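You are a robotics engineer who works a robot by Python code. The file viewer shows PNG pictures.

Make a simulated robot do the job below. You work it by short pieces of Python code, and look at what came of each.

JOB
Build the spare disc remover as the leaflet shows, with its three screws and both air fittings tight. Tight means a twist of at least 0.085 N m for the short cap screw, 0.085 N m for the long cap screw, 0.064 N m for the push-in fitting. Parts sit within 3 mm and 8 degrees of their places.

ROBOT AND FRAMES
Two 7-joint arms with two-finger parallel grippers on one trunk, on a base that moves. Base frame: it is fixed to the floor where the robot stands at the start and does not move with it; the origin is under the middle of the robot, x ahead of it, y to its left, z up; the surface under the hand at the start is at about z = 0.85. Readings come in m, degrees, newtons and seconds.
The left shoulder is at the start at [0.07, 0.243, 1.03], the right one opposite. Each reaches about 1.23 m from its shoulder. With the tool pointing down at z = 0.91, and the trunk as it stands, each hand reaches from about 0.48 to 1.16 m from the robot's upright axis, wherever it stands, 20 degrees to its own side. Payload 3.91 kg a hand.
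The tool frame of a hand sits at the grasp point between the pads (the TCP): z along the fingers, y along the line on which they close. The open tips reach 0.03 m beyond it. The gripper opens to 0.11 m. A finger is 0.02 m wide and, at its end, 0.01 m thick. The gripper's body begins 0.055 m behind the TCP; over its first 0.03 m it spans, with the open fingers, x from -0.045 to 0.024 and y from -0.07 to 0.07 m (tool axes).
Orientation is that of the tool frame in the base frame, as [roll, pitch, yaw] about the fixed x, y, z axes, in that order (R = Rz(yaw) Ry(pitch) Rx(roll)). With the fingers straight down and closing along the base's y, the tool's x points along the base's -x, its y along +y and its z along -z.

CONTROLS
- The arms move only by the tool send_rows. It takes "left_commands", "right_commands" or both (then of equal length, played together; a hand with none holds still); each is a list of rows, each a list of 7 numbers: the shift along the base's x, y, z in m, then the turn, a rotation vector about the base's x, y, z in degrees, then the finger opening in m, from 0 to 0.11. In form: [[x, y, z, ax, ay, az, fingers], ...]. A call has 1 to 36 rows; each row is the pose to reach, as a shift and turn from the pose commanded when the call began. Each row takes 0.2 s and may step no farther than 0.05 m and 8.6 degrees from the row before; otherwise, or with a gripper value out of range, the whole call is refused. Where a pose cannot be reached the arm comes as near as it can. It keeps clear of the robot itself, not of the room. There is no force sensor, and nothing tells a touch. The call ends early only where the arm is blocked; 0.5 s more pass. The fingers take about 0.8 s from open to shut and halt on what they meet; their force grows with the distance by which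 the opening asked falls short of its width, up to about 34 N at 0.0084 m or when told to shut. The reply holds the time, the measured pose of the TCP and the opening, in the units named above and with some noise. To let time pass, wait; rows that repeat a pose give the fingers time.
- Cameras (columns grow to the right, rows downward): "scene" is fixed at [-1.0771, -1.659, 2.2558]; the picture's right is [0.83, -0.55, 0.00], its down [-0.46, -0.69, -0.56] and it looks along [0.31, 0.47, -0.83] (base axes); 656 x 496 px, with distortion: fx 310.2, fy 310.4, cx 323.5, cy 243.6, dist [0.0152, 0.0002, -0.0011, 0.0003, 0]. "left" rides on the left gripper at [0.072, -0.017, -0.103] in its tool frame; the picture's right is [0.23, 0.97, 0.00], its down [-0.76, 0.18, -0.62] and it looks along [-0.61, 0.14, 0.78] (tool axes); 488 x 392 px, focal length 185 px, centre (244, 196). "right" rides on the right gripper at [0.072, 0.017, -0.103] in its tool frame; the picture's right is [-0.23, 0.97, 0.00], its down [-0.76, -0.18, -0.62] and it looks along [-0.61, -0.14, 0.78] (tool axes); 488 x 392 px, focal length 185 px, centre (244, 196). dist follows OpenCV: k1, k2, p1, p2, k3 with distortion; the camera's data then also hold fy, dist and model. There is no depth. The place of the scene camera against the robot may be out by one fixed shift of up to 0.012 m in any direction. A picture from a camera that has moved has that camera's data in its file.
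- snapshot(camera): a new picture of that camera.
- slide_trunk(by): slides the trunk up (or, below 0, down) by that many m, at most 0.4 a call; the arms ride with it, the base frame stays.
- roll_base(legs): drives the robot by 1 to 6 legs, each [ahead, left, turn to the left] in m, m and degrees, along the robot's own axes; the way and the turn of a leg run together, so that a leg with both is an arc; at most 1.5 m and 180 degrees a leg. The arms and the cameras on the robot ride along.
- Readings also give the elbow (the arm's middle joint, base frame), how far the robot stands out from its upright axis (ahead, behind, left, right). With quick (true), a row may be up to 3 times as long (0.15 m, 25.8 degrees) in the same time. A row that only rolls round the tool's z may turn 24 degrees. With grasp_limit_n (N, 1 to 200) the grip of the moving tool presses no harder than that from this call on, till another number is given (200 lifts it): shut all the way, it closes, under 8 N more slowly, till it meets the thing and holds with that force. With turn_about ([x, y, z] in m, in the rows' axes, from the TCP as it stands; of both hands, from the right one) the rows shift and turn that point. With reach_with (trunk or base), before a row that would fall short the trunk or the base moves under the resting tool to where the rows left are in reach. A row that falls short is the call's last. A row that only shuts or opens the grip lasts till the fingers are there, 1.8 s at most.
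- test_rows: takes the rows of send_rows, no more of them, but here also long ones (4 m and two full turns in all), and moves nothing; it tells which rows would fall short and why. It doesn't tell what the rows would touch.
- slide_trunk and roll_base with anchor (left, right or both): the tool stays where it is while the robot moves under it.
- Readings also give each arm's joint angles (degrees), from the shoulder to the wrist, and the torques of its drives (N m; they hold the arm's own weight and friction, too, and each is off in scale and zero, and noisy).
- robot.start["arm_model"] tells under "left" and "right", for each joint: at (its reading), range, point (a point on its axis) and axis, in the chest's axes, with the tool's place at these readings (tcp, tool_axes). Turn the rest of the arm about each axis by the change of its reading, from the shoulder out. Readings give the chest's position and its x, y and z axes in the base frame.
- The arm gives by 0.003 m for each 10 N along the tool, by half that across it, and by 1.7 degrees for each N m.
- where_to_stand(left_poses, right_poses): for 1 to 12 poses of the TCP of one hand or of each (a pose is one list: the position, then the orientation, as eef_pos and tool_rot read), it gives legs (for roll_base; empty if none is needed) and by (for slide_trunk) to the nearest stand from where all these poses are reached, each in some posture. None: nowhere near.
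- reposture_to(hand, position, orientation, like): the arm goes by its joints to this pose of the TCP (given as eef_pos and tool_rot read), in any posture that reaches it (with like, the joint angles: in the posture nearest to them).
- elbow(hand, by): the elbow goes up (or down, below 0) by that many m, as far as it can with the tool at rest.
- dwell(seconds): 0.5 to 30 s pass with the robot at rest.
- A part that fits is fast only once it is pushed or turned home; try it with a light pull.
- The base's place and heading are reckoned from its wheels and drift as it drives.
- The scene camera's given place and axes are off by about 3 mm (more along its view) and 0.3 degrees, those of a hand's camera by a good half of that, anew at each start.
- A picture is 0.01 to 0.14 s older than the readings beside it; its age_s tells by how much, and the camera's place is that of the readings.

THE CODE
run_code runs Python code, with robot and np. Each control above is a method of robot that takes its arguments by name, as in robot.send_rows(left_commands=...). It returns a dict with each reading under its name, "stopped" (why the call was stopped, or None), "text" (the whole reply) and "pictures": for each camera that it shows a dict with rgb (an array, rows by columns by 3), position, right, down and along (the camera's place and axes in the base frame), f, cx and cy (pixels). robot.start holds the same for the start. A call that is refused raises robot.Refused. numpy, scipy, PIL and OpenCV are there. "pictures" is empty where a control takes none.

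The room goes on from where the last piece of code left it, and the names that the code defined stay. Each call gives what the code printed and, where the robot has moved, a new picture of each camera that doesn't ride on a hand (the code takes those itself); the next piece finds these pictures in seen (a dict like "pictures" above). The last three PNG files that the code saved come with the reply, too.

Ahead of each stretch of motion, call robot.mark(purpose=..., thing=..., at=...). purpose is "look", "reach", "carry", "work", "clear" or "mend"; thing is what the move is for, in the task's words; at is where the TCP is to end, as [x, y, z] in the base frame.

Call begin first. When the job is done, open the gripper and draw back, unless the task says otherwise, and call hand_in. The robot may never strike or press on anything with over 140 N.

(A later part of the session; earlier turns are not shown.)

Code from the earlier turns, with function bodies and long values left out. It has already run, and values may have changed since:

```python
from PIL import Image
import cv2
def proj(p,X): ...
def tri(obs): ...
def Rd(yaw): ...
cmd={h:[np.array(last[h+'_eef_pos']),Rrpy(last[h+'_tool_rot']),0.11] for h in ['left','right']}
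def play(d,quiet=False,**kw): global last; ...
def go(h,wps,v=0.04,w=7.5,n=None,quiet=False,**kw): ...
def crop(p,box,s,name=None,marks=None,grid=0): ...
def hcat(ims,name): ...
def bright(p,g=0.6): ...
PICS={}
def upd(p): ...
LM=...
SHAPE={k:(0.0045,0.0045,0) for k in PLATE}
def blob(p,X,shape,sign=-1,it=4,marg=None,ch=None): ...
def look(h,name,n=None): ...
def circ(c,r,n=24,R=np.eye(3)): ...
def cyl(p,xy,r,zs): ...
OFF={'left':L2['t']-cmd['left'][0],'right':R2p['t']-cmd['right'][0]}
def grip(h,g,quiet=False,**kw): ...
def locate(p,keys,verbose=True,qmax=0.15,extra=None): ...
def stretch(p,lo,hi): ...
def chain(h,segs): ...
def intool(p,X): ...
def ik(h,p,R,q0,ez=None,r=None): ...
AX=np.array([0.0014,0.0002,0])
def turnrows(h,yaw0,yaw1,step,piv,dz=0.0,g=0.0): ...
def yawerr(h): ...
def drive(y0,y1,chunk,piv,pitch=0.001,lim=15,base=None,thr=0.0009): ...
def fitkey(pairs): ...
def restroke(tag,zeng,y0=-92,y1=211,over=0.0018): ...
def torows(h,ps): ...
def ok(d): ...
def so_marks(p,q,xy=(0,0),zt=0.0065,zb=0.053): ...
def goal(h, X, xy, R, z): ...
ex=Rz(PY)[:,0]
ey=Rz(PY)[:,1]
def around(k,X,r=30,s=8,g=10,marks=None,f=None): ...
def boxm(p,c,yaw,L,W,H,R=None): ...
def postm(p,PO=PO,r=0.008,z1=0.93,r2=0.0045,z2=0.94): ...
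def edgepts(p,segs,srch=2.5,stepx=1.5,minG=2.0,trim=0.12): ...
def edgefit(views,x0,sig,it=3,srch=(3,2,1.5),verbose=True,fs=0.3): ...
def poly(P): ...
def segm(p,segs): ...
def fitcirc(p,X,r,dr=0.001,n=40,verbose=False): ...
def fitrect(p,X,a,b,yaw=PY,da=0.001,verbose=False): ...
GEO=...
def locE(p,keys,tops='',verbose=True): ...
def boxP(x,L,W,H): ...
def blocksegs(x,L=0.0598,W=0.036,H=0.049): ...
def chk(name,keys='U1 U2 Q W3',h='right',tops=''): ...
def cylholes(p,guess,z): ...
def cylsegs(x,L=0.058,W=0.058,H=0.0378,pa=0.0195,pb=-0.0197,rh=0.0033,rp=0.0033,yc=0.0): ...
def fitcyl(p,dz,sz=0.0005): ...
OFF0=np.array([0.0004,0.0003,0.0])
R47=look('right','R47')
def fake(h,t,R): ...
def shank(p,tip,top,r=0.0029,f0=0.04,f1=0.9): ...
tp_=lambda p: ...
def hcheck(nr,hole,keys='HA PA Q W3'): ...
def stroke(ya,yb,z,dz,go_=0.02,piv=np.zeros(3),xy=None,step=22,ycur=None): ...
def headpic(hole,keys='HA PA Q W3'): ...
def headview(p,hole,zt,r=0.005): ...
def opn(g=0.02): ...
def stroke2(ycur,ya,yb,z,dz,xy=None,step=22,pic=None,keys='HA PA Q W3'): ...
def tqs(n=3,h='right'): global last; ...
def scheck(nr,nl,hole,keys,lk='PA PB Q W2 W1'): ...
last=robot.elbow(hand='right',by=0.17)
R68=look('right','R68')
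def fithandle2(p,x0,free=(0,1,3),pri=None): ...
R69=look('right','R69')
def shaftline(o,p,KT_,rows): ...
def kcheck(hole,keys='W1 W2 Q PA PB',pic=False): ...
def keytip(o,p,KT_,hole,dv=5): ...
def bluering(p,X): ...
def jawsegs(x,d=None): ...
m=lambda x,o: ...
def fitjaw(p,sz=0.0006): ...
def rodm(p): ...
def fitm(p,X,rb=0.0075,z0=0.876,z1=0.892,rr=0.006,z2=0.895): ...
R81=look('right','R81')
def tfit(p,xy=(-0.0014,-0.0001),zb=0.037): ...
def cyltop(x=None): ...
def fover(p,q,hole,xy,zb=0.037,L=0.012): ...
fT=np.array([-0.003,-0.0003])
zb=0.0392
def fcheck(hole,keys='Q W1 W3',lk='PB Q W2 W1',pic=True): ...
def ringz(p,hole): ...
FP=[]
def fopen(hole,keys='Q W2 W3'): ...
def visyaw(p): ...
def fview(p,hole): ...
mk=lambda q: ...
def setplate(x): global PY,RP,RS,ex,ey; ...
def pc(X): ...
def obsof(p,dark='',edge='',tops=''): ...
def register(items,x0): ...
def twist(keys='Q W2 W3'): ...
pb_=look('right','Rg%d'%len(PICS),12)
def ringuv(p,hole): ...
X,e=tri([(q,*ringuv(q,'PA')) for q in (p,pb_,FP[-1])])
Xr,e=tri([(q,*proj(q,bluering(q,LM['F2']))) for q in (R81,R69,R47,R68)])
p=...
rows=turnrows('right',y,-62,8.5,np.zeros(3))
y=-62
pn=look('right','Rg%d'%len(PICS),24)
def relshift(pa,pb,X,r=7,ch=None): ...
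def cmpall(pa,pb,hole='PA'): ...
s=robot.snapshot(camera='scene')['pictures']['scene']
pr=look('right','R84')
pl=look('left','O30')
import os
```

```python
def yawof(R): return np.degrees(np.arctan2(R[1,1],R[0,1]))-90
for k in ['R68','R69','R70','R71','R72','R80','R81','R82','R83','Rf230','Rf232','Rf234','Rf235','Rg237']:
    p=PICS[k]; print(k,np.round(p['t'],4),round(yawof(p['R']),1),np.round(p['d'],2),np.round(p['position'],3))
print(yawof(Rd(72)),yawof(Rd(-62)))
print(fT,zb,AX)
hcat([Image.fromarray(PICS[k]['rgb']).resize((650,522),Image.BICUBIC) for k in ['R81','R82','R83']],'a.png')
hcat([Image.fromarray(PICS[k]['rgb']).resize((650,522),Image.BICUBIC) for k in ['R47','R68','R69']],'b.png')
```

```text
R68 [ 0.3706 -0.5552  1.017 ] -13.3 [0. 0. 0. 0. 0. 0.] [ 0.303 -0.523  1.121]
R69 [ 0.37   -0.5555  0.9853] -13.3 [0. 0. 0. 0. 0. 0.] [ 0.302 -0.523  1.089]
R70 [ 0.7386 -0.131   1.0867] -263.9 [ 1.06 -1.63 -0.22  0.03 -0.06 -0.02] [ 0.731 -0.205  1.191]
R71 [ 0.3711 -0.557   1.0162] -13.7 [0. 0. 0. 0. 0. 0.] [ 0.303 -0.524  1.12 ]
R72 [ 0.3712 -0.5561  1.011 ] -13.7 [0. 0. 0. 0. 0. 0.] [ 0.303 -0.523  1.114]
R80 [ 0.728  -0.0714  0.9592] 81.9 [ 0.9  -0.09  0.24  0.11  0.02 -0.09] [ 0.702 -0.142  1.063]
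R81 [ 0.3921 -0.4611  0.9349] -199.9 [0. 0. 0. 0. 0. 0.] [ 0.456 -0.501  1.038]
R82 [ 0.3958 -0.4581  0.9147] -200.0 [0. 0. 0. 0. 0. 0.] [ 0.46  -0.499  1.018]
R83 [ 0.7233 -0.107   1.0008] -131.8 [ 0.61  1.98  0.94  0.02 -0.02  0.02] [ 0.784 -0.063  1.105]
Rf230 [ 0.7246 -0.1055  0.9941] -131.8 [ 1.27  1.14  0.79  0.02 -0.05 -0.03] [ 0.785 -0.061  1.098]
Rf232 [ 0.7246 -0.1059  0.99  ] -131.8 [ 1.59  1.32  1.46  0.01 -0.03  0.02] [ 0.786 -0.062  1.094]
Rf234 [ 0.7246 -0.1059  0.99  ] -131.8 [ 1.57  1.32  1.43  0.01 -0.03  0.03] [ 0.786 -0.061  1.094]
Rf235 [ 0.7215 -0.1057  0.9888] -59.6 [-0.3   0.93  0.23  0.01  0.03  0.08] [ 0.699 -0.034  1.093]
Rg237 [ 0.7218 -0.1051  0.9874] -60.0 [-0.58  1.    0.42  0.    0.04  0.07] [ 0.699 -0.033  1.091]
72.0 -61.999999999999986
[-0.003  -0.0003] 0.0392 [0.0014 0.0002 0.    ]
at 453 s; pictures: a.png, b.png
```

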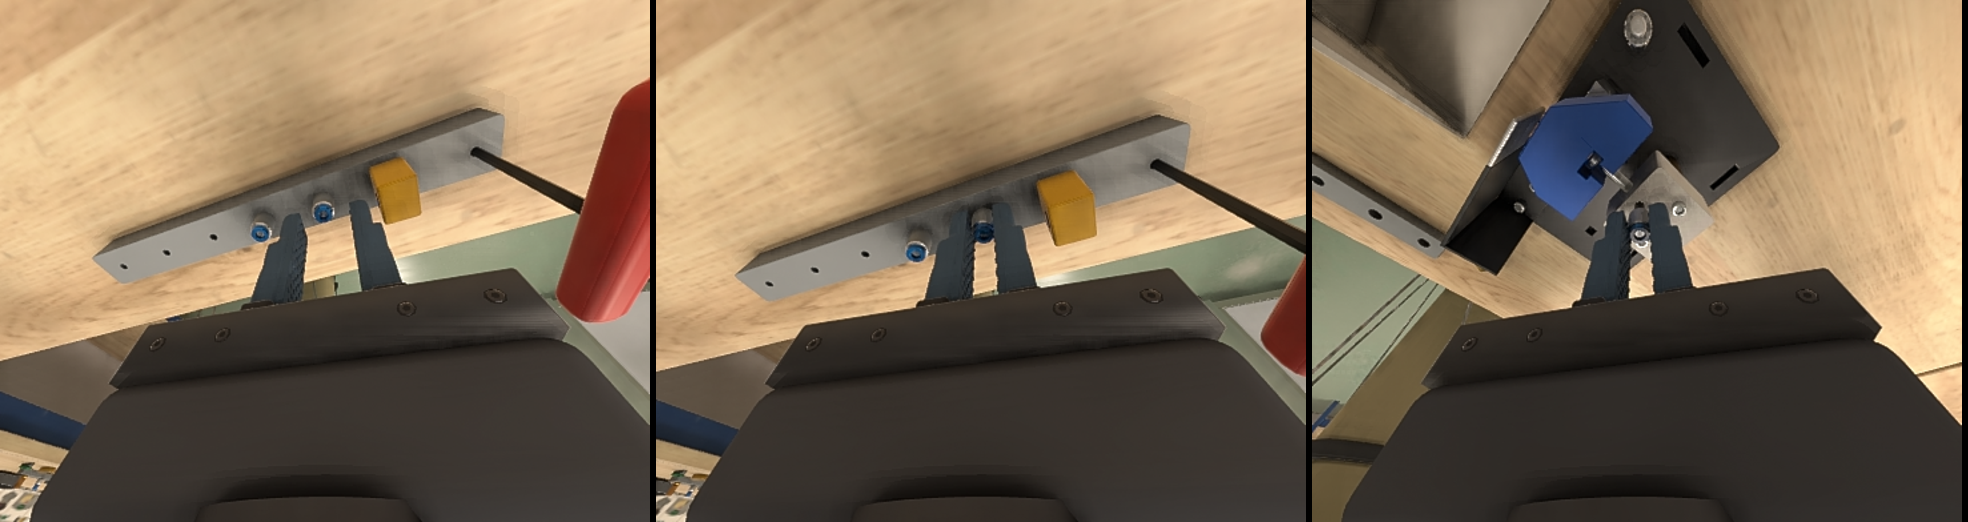

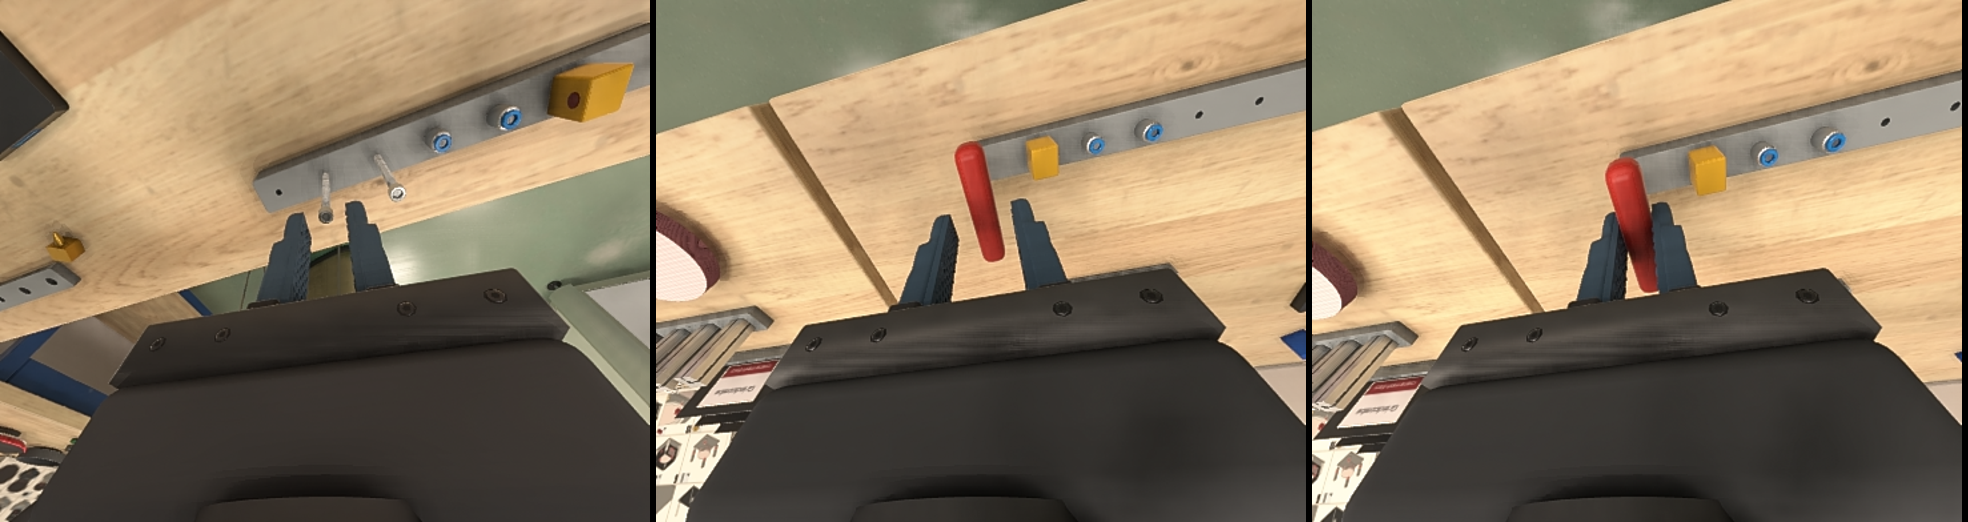

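```python
h='right'; c=cmd[h][0].copy(); F1=LM['F1']
OFF['right']=OFF0.copy()
hov=goal(h,F1,(-0.0014,-0.0001),Rd(72),0.938)
ps=chain(h,[([(c+[0,0,0.028],Rd(-62),0.024),([0.705,-0.17,1.03],Rd(-40),0.028),([0.67,-0.26,1.03],Rd(-5),0.028),([0.57,-0.335,1.03],Rd(30),0.028),([hov[0]+0.03,hov[1]+0.012,0.985],Rd(66),0.028),(hov+[0,0,0.015],Rd(72),0.028),(hov,Rd(72),0.028)],dict(v=0.035,w=8.2))])
print(len(ps)); print(robot.test_rows(right_commands=torows(h,ps))['text'])
q=np.array(last['right_joint angles'])
for p_,R_,g_ in ps[::2]:
    q,e,el=ik(h,p_,R_,q); print(np.round(p_,3),np.round(q),round(e,2),np.round(el,3))
```

```text
20
every row is in reach
[ 0.72  -0.111  1.007] [  49.   33.  -58.  106.   59. -103.  121.] 0.0 [ 0.44  -0.515  1.1  ]
[ 0.71  -0.148  1.024] [  50.   38.  -59.  109.   62. -103.  107.] 0.0 [ 0.428 -0.551  1.123]
[ 0.697 -0.19   1.03 ] [  50.   43.  -59.  111.   64. -101.   90.] 0.0 [ 0.407 -0.59   1.144]
[ 0.682 -0.23   1.03 ] [ 50.  48. -60. 114.  66. -98.  73.] 0.0 [ 0.381 -0.627  1.164]
[ 0.658 -0.269  1.03 ] [ 50.  54. -61. 117.  68. -96.  56.] 0.0 [ 0.349 -0.661  1.186]
[ 0.613 -0.303  1.03 ] [ 48.  61. -62. 122.  69. -92.  41.] 0.0 [ 0.306 -0.698  1.212]
[ 0.567 -0.336  1.029] [ 47.  68. -62. 127.  70. -89.  25.] 0.0 [ 0.259 -0.73   1.244]
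[ 0.509 -0.365  1.01 ] [ 43.  75. -65. 132.  68. -83.  10.] 0.0 [ 0.206 -0.756  1.278]
[ 0.452 -0.394  0.991] [ 40.  82. -68. 136.  65. -76.  -5.] 0.0 [ 0.155 -0.773  1.319]
[ 0.404 -0.415  0.951] [ 35.  86. -72. 137.  59. -69. -15.] 0.0 [ 0.126 -0.78   1.341]
at 453 s; pictures: scene
```

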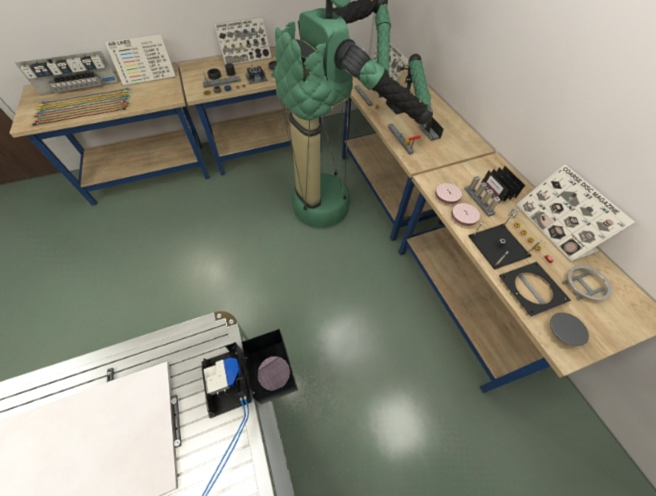

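```python
robot.mark(purpose='reach',thing='second push-in fitting',at=[float(v) for v in np.r_[F1[:2],0.915]])
play({'right':ps})
p=look('right','R85'); print(np.round(p['t'],4),last['right_elbow'])
X=bluering(p,np.r_[F1[:2],0.8955]); print('ring',X,intool(p,X))
Image.fromarray(p['rgb']).resize((976,784),Image.BICUBIC).save('a.png')
u,v=np.round(proj(p,np.r_[F1[:2],0.89])).astype(int)
crop(p,(u-30,v-30,u+30,v+30),12,'b.png',marks=cyl(p,F1,0.0075,[0.876,0.8925])+cyl(p,F1,0.0062,[0.8965]))
```

```text
right pos [ 0.4037 -0.4149  0.9384] err mm [-0.5  0.   0.4] rot err [ 0.1 -0.   0.1] open 0.0275 q [33.1, 85.3, -71.0, 137.4, 57.3, -68.6, -14.5] t 457.9
[ 0.4041 -0.4156  0.9379] [0.1254, -0.7784, 1.3339]
ring [ 0.40552169 -0.41434046  0.8955    ] [-0.0015684  -0.00098636  0.04236548]
at 458 s; pictures: scene, a.png, b.png
```

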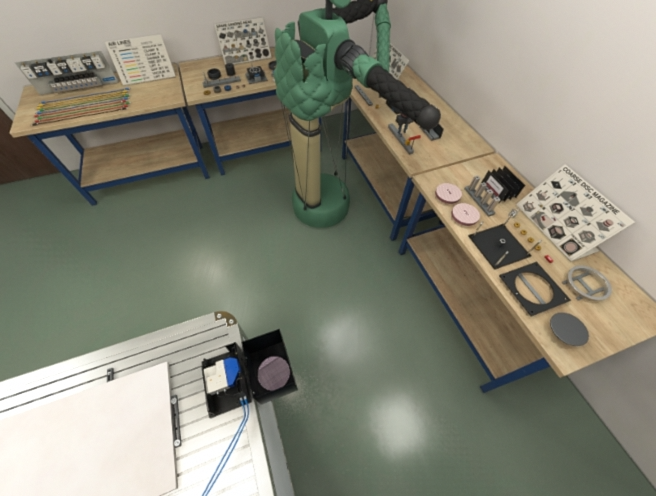

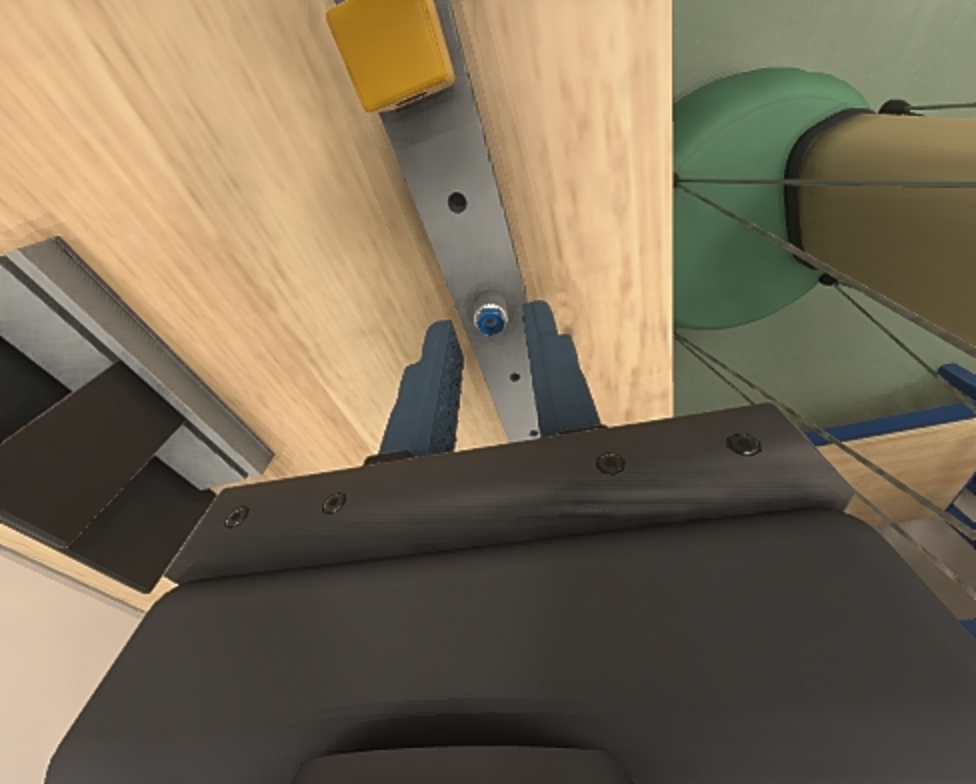

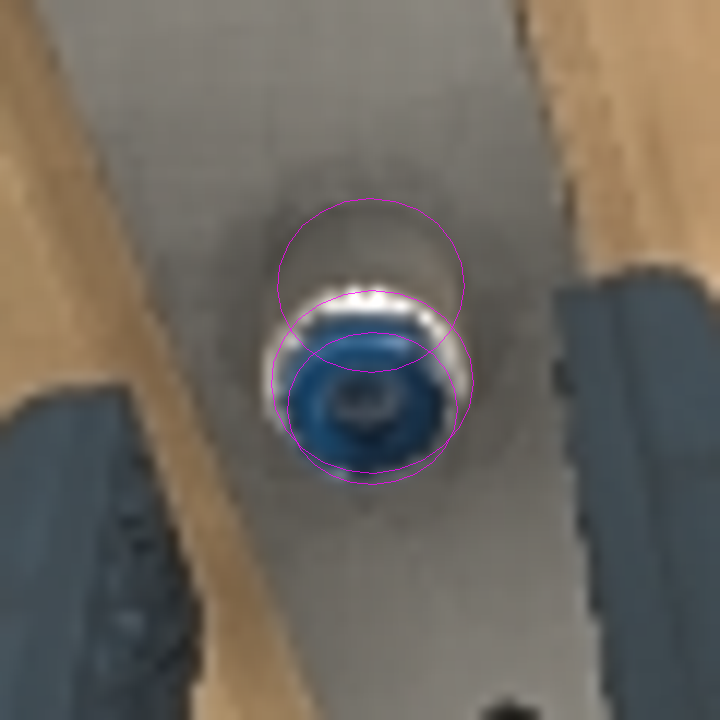

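```python
for k in ['R81','R82','R85']:
    p=PICS[k]
    for nm in ['F2','F1']:
        if k=='R85' and nm=='F2': continue
        X=bluering(p,np.r_[LM[nm][:2],0.8955]); print(k,nm,np.round(X*1000,1),np.round(intool(p,X)*1000,1))
p=PICS['R85']
X,r=fitcirc(p,np.r_[LM['F2'][:2],0.876],0.003,0.0005)[:2]; print('F2 hole',X,r)
ob=[]
for k in ['R47','R68','R69','R81','R82','R85']:
    p=PICS[k]; X=bluering(p,np.r_[F1[:2],0.8955]); ob.append((p,*proj(p,X)))
print(tri(ob))
print(tri(ob[3:]))
hcat([crop(PICS[k],(228,145,262,190),16) for k in ['R82','R83','Rf230']],'a.png')
```

```text
R81 F2 [ 393.9 -459.1  895.5] [ 1.  -2.4 39.4]
R81 F1 [ 404.5 -414.3  895.5] [ -4.3 -48.1  39.5]
R82 F2 [ 394.6 -457.5  895.5] [-1.3  0.  19.3]
R82 F1 [ 404.8 -413.3  895.5] [ -6.7 -45.   19.6]
R85 F1 [ 405.5 -414.3  895.5] [-1.6 -1.  42.4]
F2 hole [ 0.39470801 -0.45853783  0.876     ] 0.0038295259377969858
(array([ 0.40506831, -0.41423201,  0.89648072]), [array([ 0.6, -1.3]), array([-0.2, -0.3]), array([ 0.2, -0.3]), array([-0.7,  0.2]), array([0.4, 0. ]), array([0.5, 0.4])])
(array([ 0.40522211, -0.41479522,  0.89688319]), [array([-0.4, -0. ]), array([ 0.6, -0.1]), array([0. , 0.2])])
at 458 s; pictures: a.png
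```

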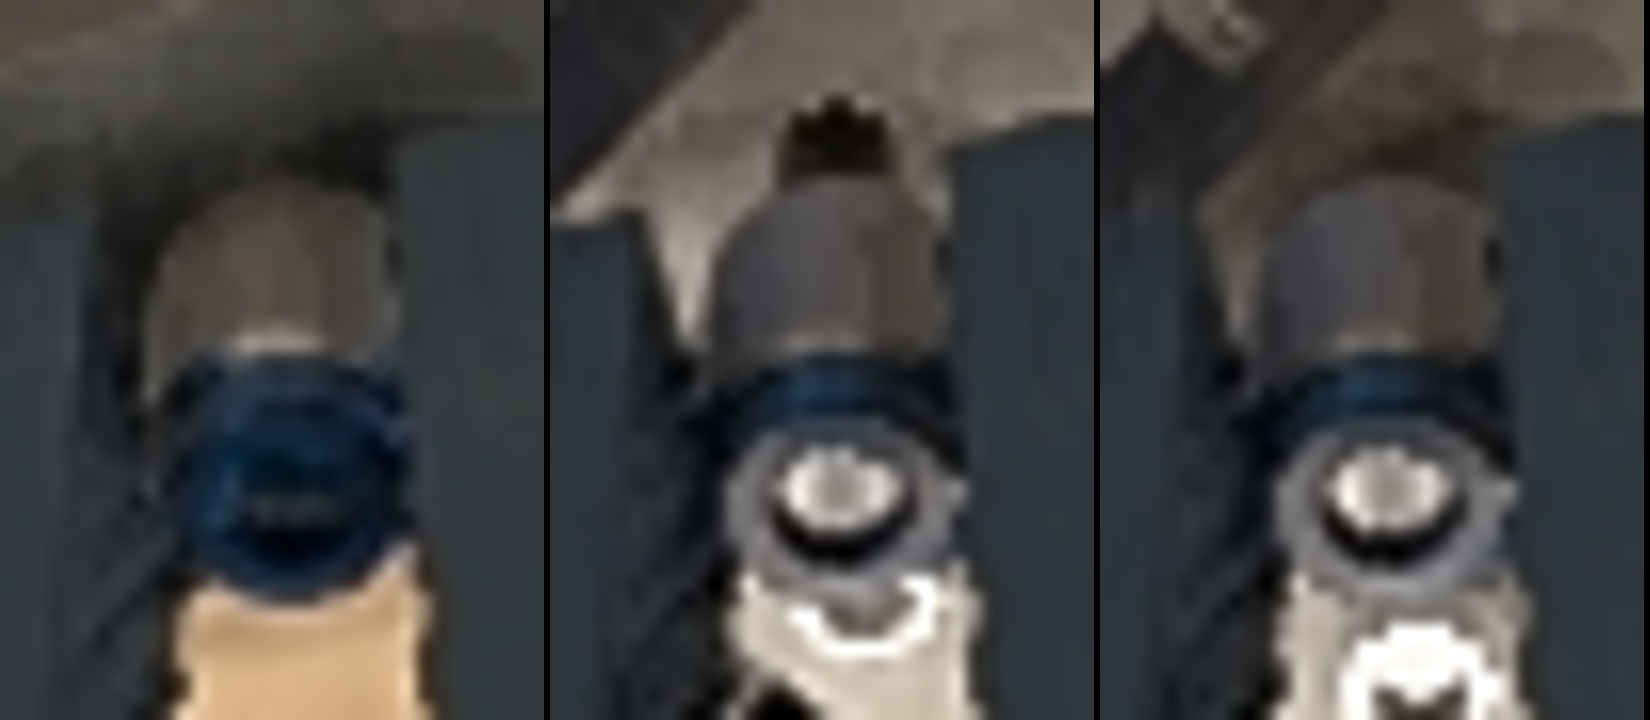

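```python
p=PICS['R85']
A,ra=fitcirc(p,np.r_[LM['F2'][:2],0.876],0.0037,0.0003)[:2]; B,rb=fitcirc(p,np.r_[LM['LS2'][:2],0.876],0.0025,0.0003)[:2]
M=(A+B)/2; print(A,B,ra,rb,M,intool(p,M))
Xr=bluering(p,np.r_[F1[:2],0.8944]); print(intool(p,Xr))
e=(intool(p,M)[:2]+intool(p,Xr)[:2])/2; print(e)
assert np.abs(e-[-0.002,-0.001]).max()<0.0015
d=p['R']@np.r_[e-[-0.0014,-0.0001],0]; c=cmd['right'][0]+d; c[2]=0.9148
go('right',[(c+[0,0,0.008],Rd(72),0.026),(c,Rd(72),0.024)],v=0.012)
grip('right',0.0)
p=look('right','R86'); print(np.round(p['t'],4),intool(p,bluering(p,np.r_[F1[:2],0.8955])),last['right_opening'])
A=fitcirc(p,np.r_[LM['F2'][:2],0.876],0.0037,0.0003)[0]; print(intool(p,A+[0.0109,0.0451,0]))
hcat([crop(PICS[k],(228,145,262,190),16) for k in ['R82','R86']]+[Image.fromarray(p['rgb']).resize((850,683),Image.BICUBIC)],'a.png')
```

```text
[ 0.39470804 -0.45853775  0.876     ] [ 0.41637242 -0.36903572  0.876     ] 0.0038301648822606847 0.002707378547618214 [ 0.40554023 -0.41378673  0.876     ] [-0.0020807  -0.00083259  0.06186601]
[-0.00213449 -0.00111265  0.04346608]
[-0.00210759 -0.00097262]
right pos [ 0.404  -0.4139  0.9156] err mm [-1.2  0.6  0.8] rot err [0.2 0.  0.1] open 0.0243 q [31.8, 83.8, -71.8, 135.6, 55.4, -67.5, -14.3] t 459.0
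right pos [ 0.4042 -0.4134  0.9155] err mm [-1.   1.1  0.7] rot err [0.3 0.1 0.1] open 0.0134 q [31.8, 83.8, -71.7, 135.5, 55.5, -67.5, -14.3] t 459.8
[ 0.405  -0.414   0.9153] [-0.00141005 -0.00036037  0.01982945] 0.0134
[-0.00146183 -0.00061871  0.0393291 ]
at 460 s; pictures: scene, a.png
```

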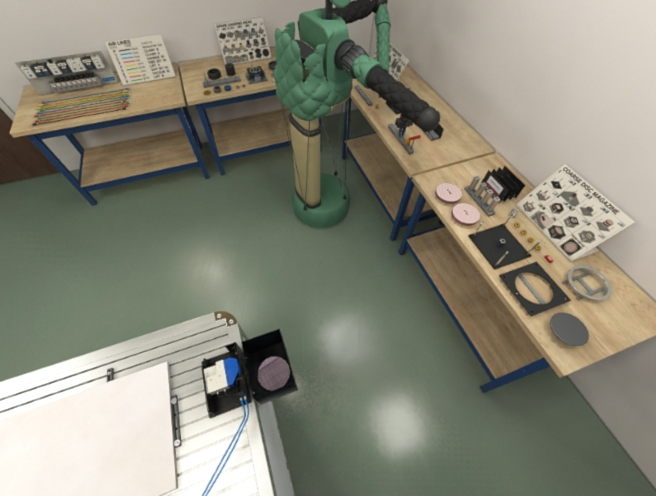

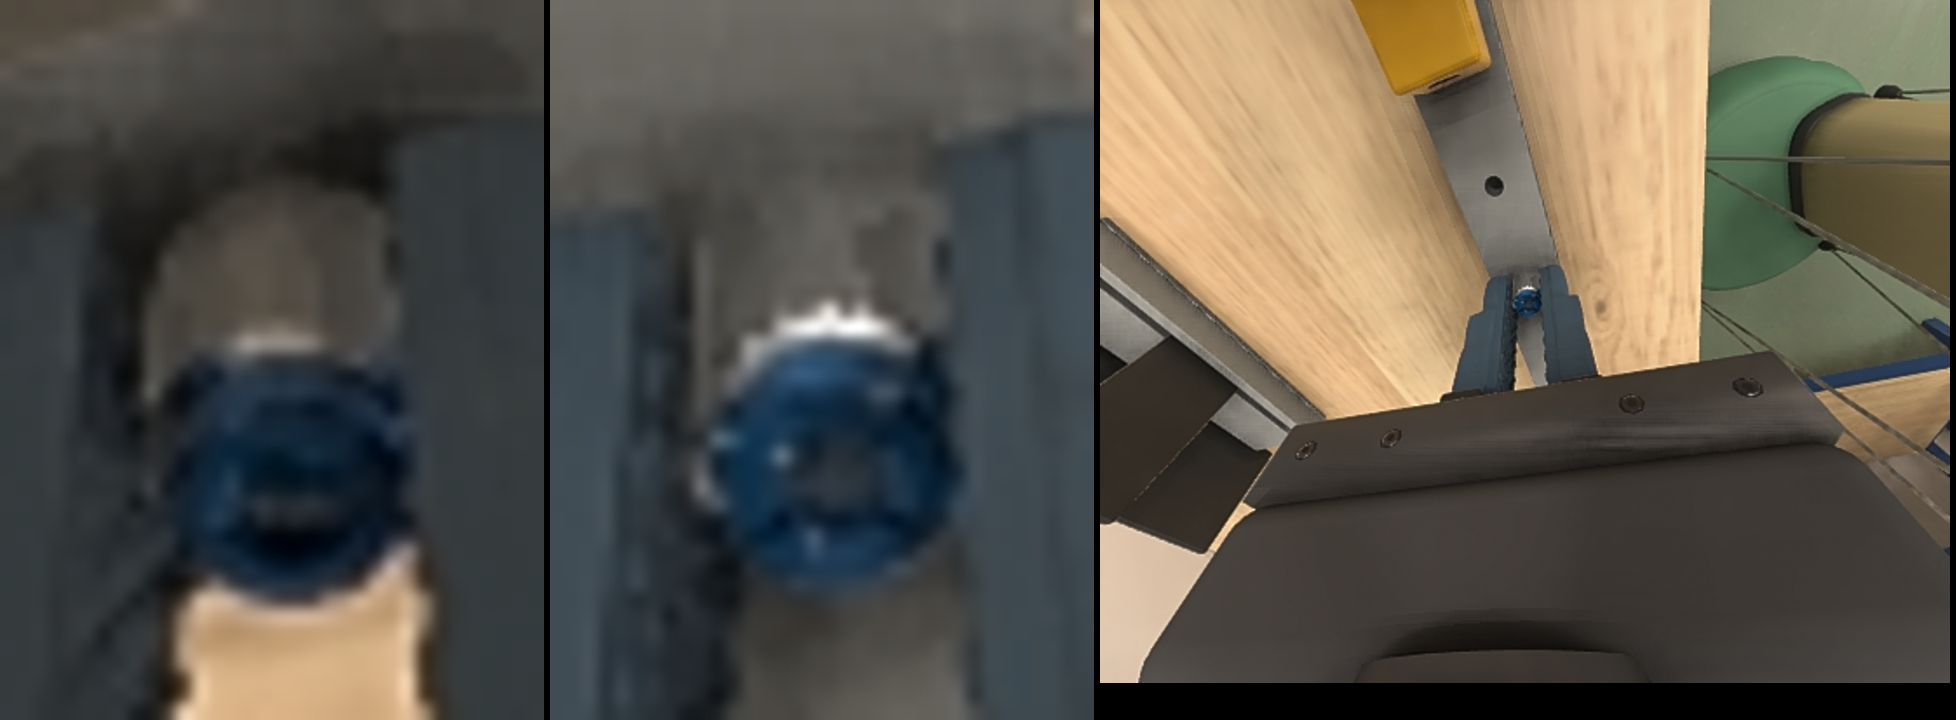

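```python
h='right'; c=cmd[h][0].copy(); fT=np.array([-0.0023,-0.0003]); zb=0.0393
OFF['right']=np.array([0.0010,0.0012,0.0008])
hov=goal(h,LM['PB'],fT,Rd(228),1.0015)
ps=chain(h,[([(c+[0,0,0.018],Rd(72),0.0)],dict(v=0.012,ease=False)),
 ([(c+[0.012,0.005,0.045],Rd(78)),([0.50,-0.37,1.005],Rd(115)),([0.59,-0.32,1.025],Rd(150)),([0.685,-0.235,1.025],Rd(192)),(hov+[0,-0.004,0.016],Rd(226)),(hov,Rd(228))],dict(v=0.035,w=8.2))])
print(len(ps)); ok({h:ps})
robot.mark(purpose='carry',thing='second push-in fitting',at=[float(v) for v in hov])
play({h:ps}); print(last['right_elbow'])
p,o=fcheck('PB',keys='Q W1 W3',lk='Q W2 W1')
Image.fromarray(p['rgb']).resize((976,784),Image.BICUBIC).save('b.png')
```

```text
23
right pos [ 0.716  -0.1498  0.9983] err mm [ 0.6 -0.3 -2.4] rot err [ 0.  -0.1  0.1] open 0.0134 q [62.9, 42.2, -77.4, 108.3, 68.6, -90.2, -164.3] t 464.9
[0.452, -0.5759, 1.2029]
body bottom [731.1 -39.7 960. ] port [731.6 -38.2 947.4] off [ 0.1 -0.2 -1.4] yaw 0.07 [44.1, 7.49, 14.07, 8.42, 0.54, 0.04, 0.56] 0.0134
at 465 s; pictures: scene, a.png, b.png
```

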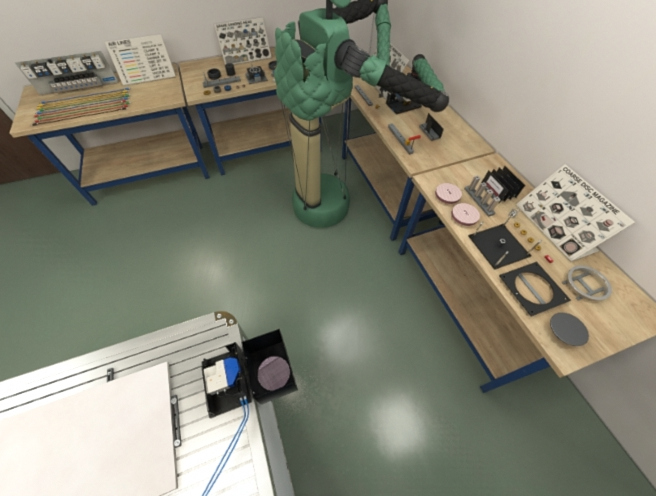

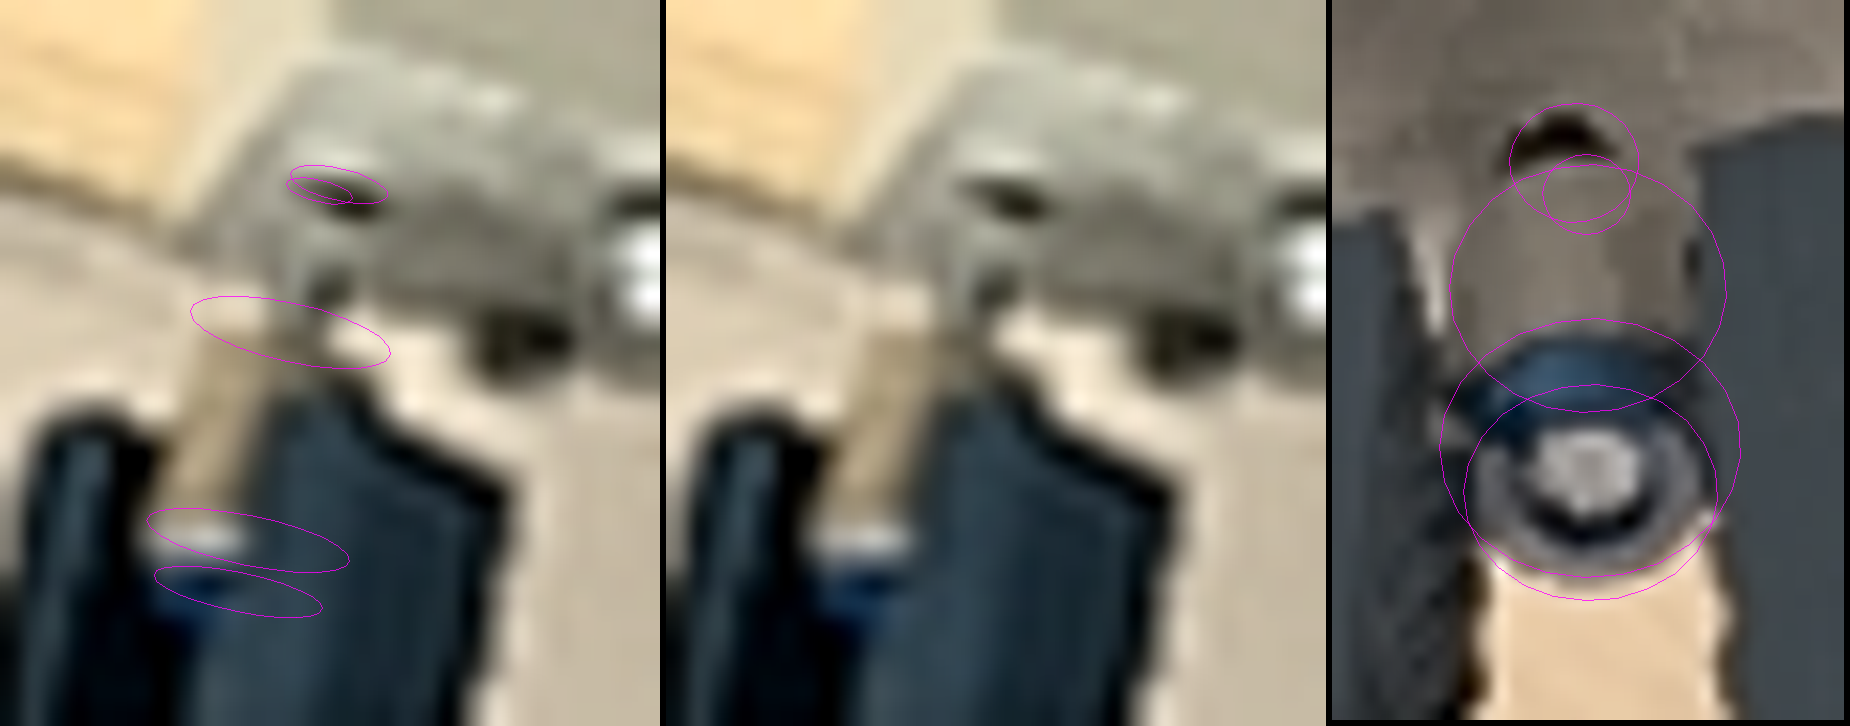

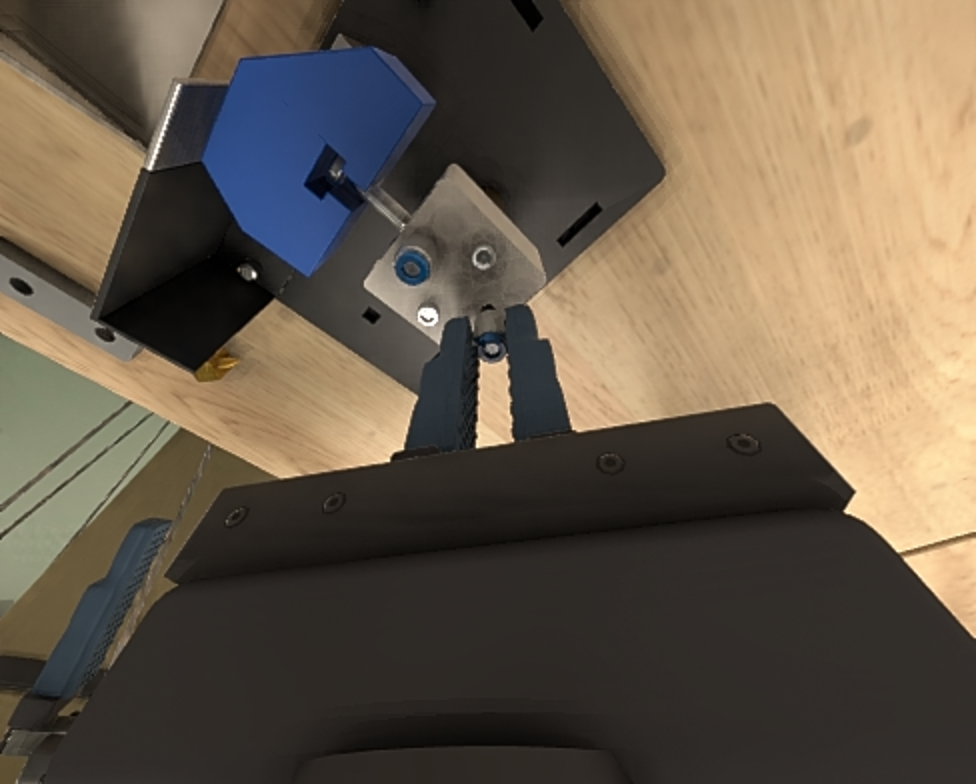

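```python
print(p['name'],o['name'],list(GEO.keys()),{k:SHAPE[k] for k in SHAPE})
locE(p,'Q W1'); print(pc(p['t']+p['R']@[*fT,zb]))
for k in ['HA','HB']:
    b=blob(p,np.r_[LM[k][:2],0.9534],(0.00425,0.00425,0),sign=1); print(k,pc(b[0]),pc(LM[k]))
print('PA',pc(bluering(p,np.r_[LM['PA'][:2],0.967])))
u,v=np.round(proj(p,LM['PB'])).astype(int)
mk=cyl(p,LM['HA'],0.00425,[0.9534])+cyl(p,LM['HB'],0.00425,[0.9534])+cyl(p,LM['PA'],0.0062,[0.968])+cyl(p,LM['PB'],0.0037,[0.9474])
q=PICS['R83']
hcat([crop(p,(190,115,265,190),12,marks=mk),crop(q,(228,140,262,190),14,marks=[proj(q,circ([0.7229,-0.1081,0.9474],0.0037))]),crop(p,(228,140,262,190),14)],'a.png')
locate(o,'PB Q W2 W1'.split(),qmax=0.3); u,v=np.round(proj(o,LM['PB'])).astype(int)
hcat([crop(stretch(o,20,200),(u-15,v-8,u+25,v+25),22,marks=fover(o,p,'PB',fT,zb,0.0115)),crop(stretch(o,100,230),(u-15,v-8,u+25,v+25),22)],'b.png')
```

```text
Rf262 Of263 ['U1', 'U2', 'Q', 'W3', 'W1', 'W2', 'HA', 'HB', 'PA', 'PB'] {'H1': (0.0045, 0.0045, 0), 'H2': (0.0045, 0.0045, 0), 'H3': (0.0045, 0.0045, 0), 'H4': (0.003, 0.003, 0), 'H5': (0.0045, 0.0045, 0), 'S1': (0.0055, 0.0055, 0), 'S2': (0.0055, 0.0055, 0), 'Q': (0.0065, 0.0065, 0), 'W1': (0.016, 0.003, 1), 'W2': (0.016, 0.003, 1), 'W3': (0.003, 0.016, 1), 'T1': (0.0045, 0.0045, 0), 'T2': (0.0045, 0.0045, 0), 'T3': (0.0045, 0.0045, 0), 'T5': (0.0045, 0.0045, 0), 'HA': (0.0032, 0.0032, 0), 'HB': (0.0032, 0.0032, 0), 'PA': (0.0037, 0.0037, 0), 'PB': (0.0037, 0.0037, 0)}
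Rf262 d [-0.45  0.63  0.9   0.01  0.01 -0.04] t [ 715.6 -149.6  999.3] {'Q': 0.07, 'W1': 0.04}
[731.1 -39.7 960. ]
HA [712.2 -18.4 953.4] [713.5 -18.1 947.4]
HB [747.7 -17.9 953.4] [749.5 -18.  947.4]
PA [730.4   1.2 967. ]
 skip PB 0.82
Of263 d [-2.36 -0.97 -1.04 -0.04  0.09 -0.03] t [ 527.2 -126.5 1020.6] {'Q': 0.16, 'W2': 0.15, 'W1': 0.08}
at 465 s; pictures: a.png, b.png
```

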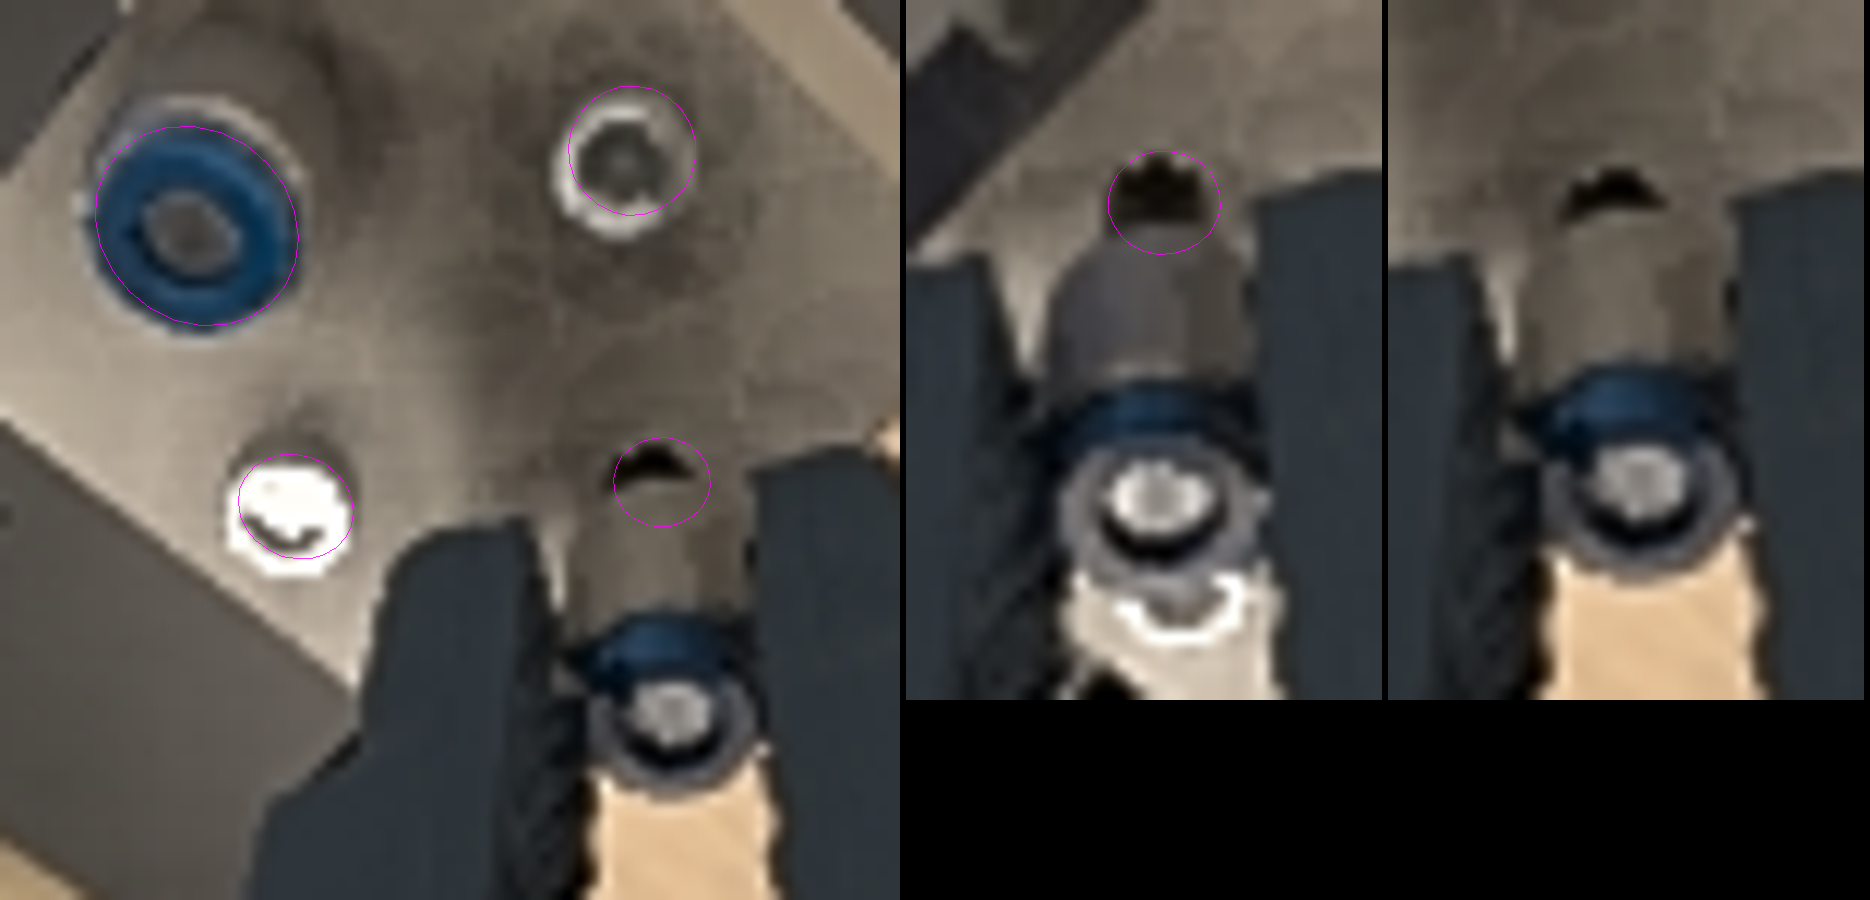

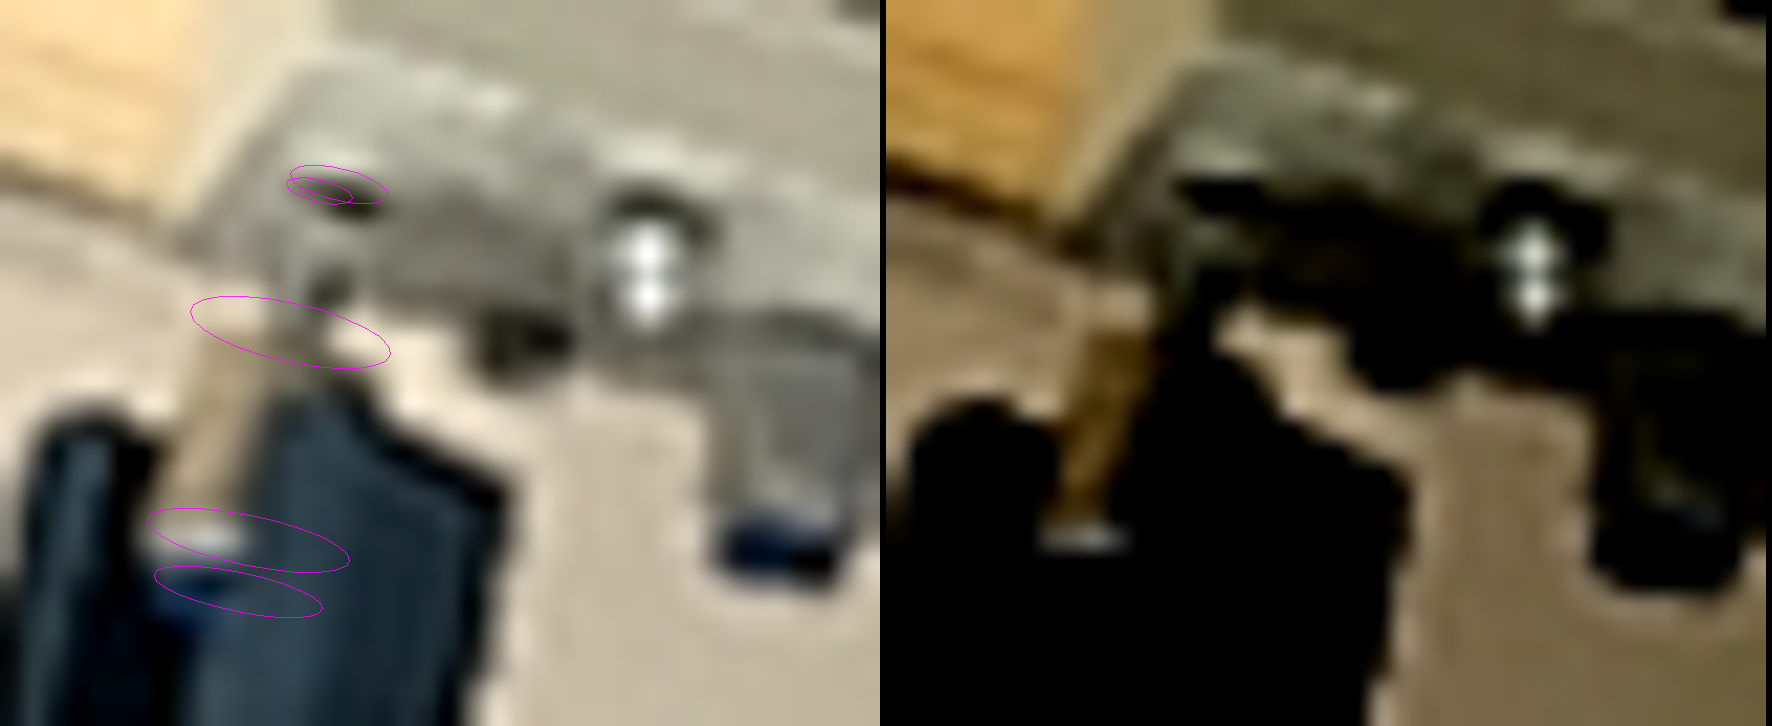

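```python
d=ex*(-0.0003)+ey*0.0015; c=cmd['right'][0]+d
z0=cmd['right'][0][2]
play({'right':[(c+[0,0,0.0003],Rd(228),0.0),(c+[0,0,-0.0005],Rd(228),0.0),(c+[0,0,-0.002],Rd(228),0.0),(c+[0,0,-0.0035],Rd(228),0.0),(c+[0,0,-0.0055],Rd(228),0.0)]})
p,o=fcheck('PB',keys='Q W1',lk='Q W2 W1')
```

```text
right pos [ 0.7137 -0.1476  0.9946] err mm [-1.7  0.3 -0.6] rot err [ 0.  -0.1 -0. ] open 0.0134 q [62.7, 42.0, -77.6, 108.2, 68.3, -90.1, -164.0] t 466.1
body bottom [729.5 -37.4 955.4] port [731.6 -38.2 947.4] off [-1.   0.9 -0.5] yaw 0.03 [43.12, 6.61, 14.19, 8.19, 0.43, 0.18, 0.51] 0.0134
at 466 s; pictures: scene, a.png
```

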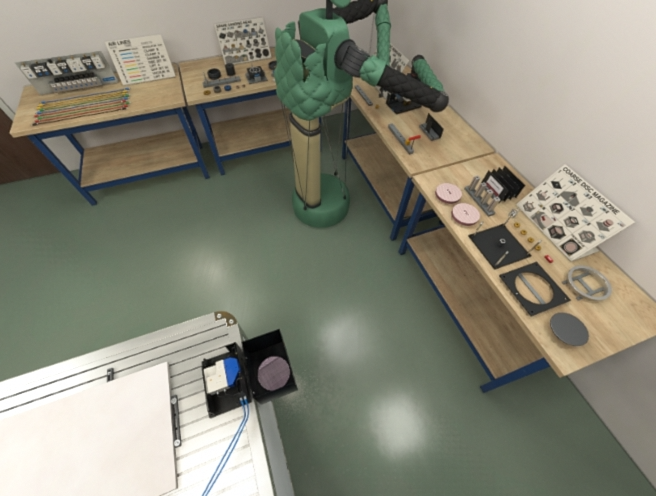

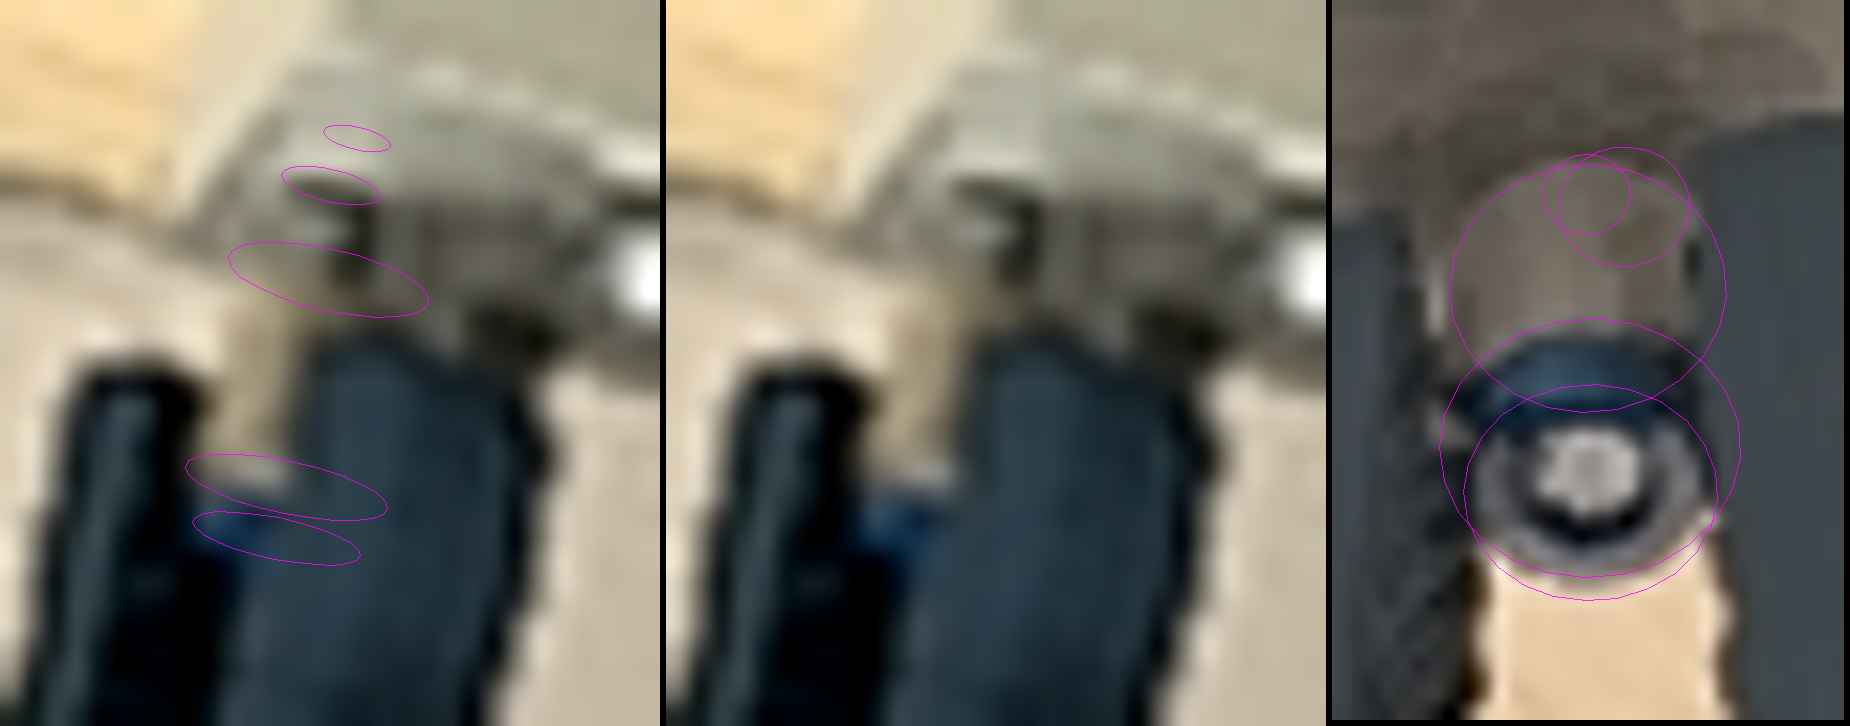

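```python
d=ex*(0.0008)+ey*(-0.0004); c=cmd['right'][0]+d; print(c)
play({'right':[(c+[0,0,-0.001*i],Rd(228),0.0) for i in (1,2.5,4,5.5,7)]})
p,o=fcheck('PB',keys='Q W1',lk='Q W2 W1')
```

```text
[ 0.71610719 -0.14845305  0.9952    ]
right pos [ 0.7146 -0.1486  0.9922] err mm [-1.5 -0.1  4. ] rot err [ 0.1 -0.2 -0. ] open 0.0134 q [62.6, 41.9, -77.6, 107.8, 68.2, -89.8, -164.4] t 467.3
body bottom [731.  -37.5 953.5] port [731.6 -38.2 947.4] off [-0.2  0.9  4.6] yaw 0.05 [35.95, 5.89, 10.29, 5.19, 0.19, 0.26, 0.36] 0.0134
at 467 s; pictures: scene, a.png
```

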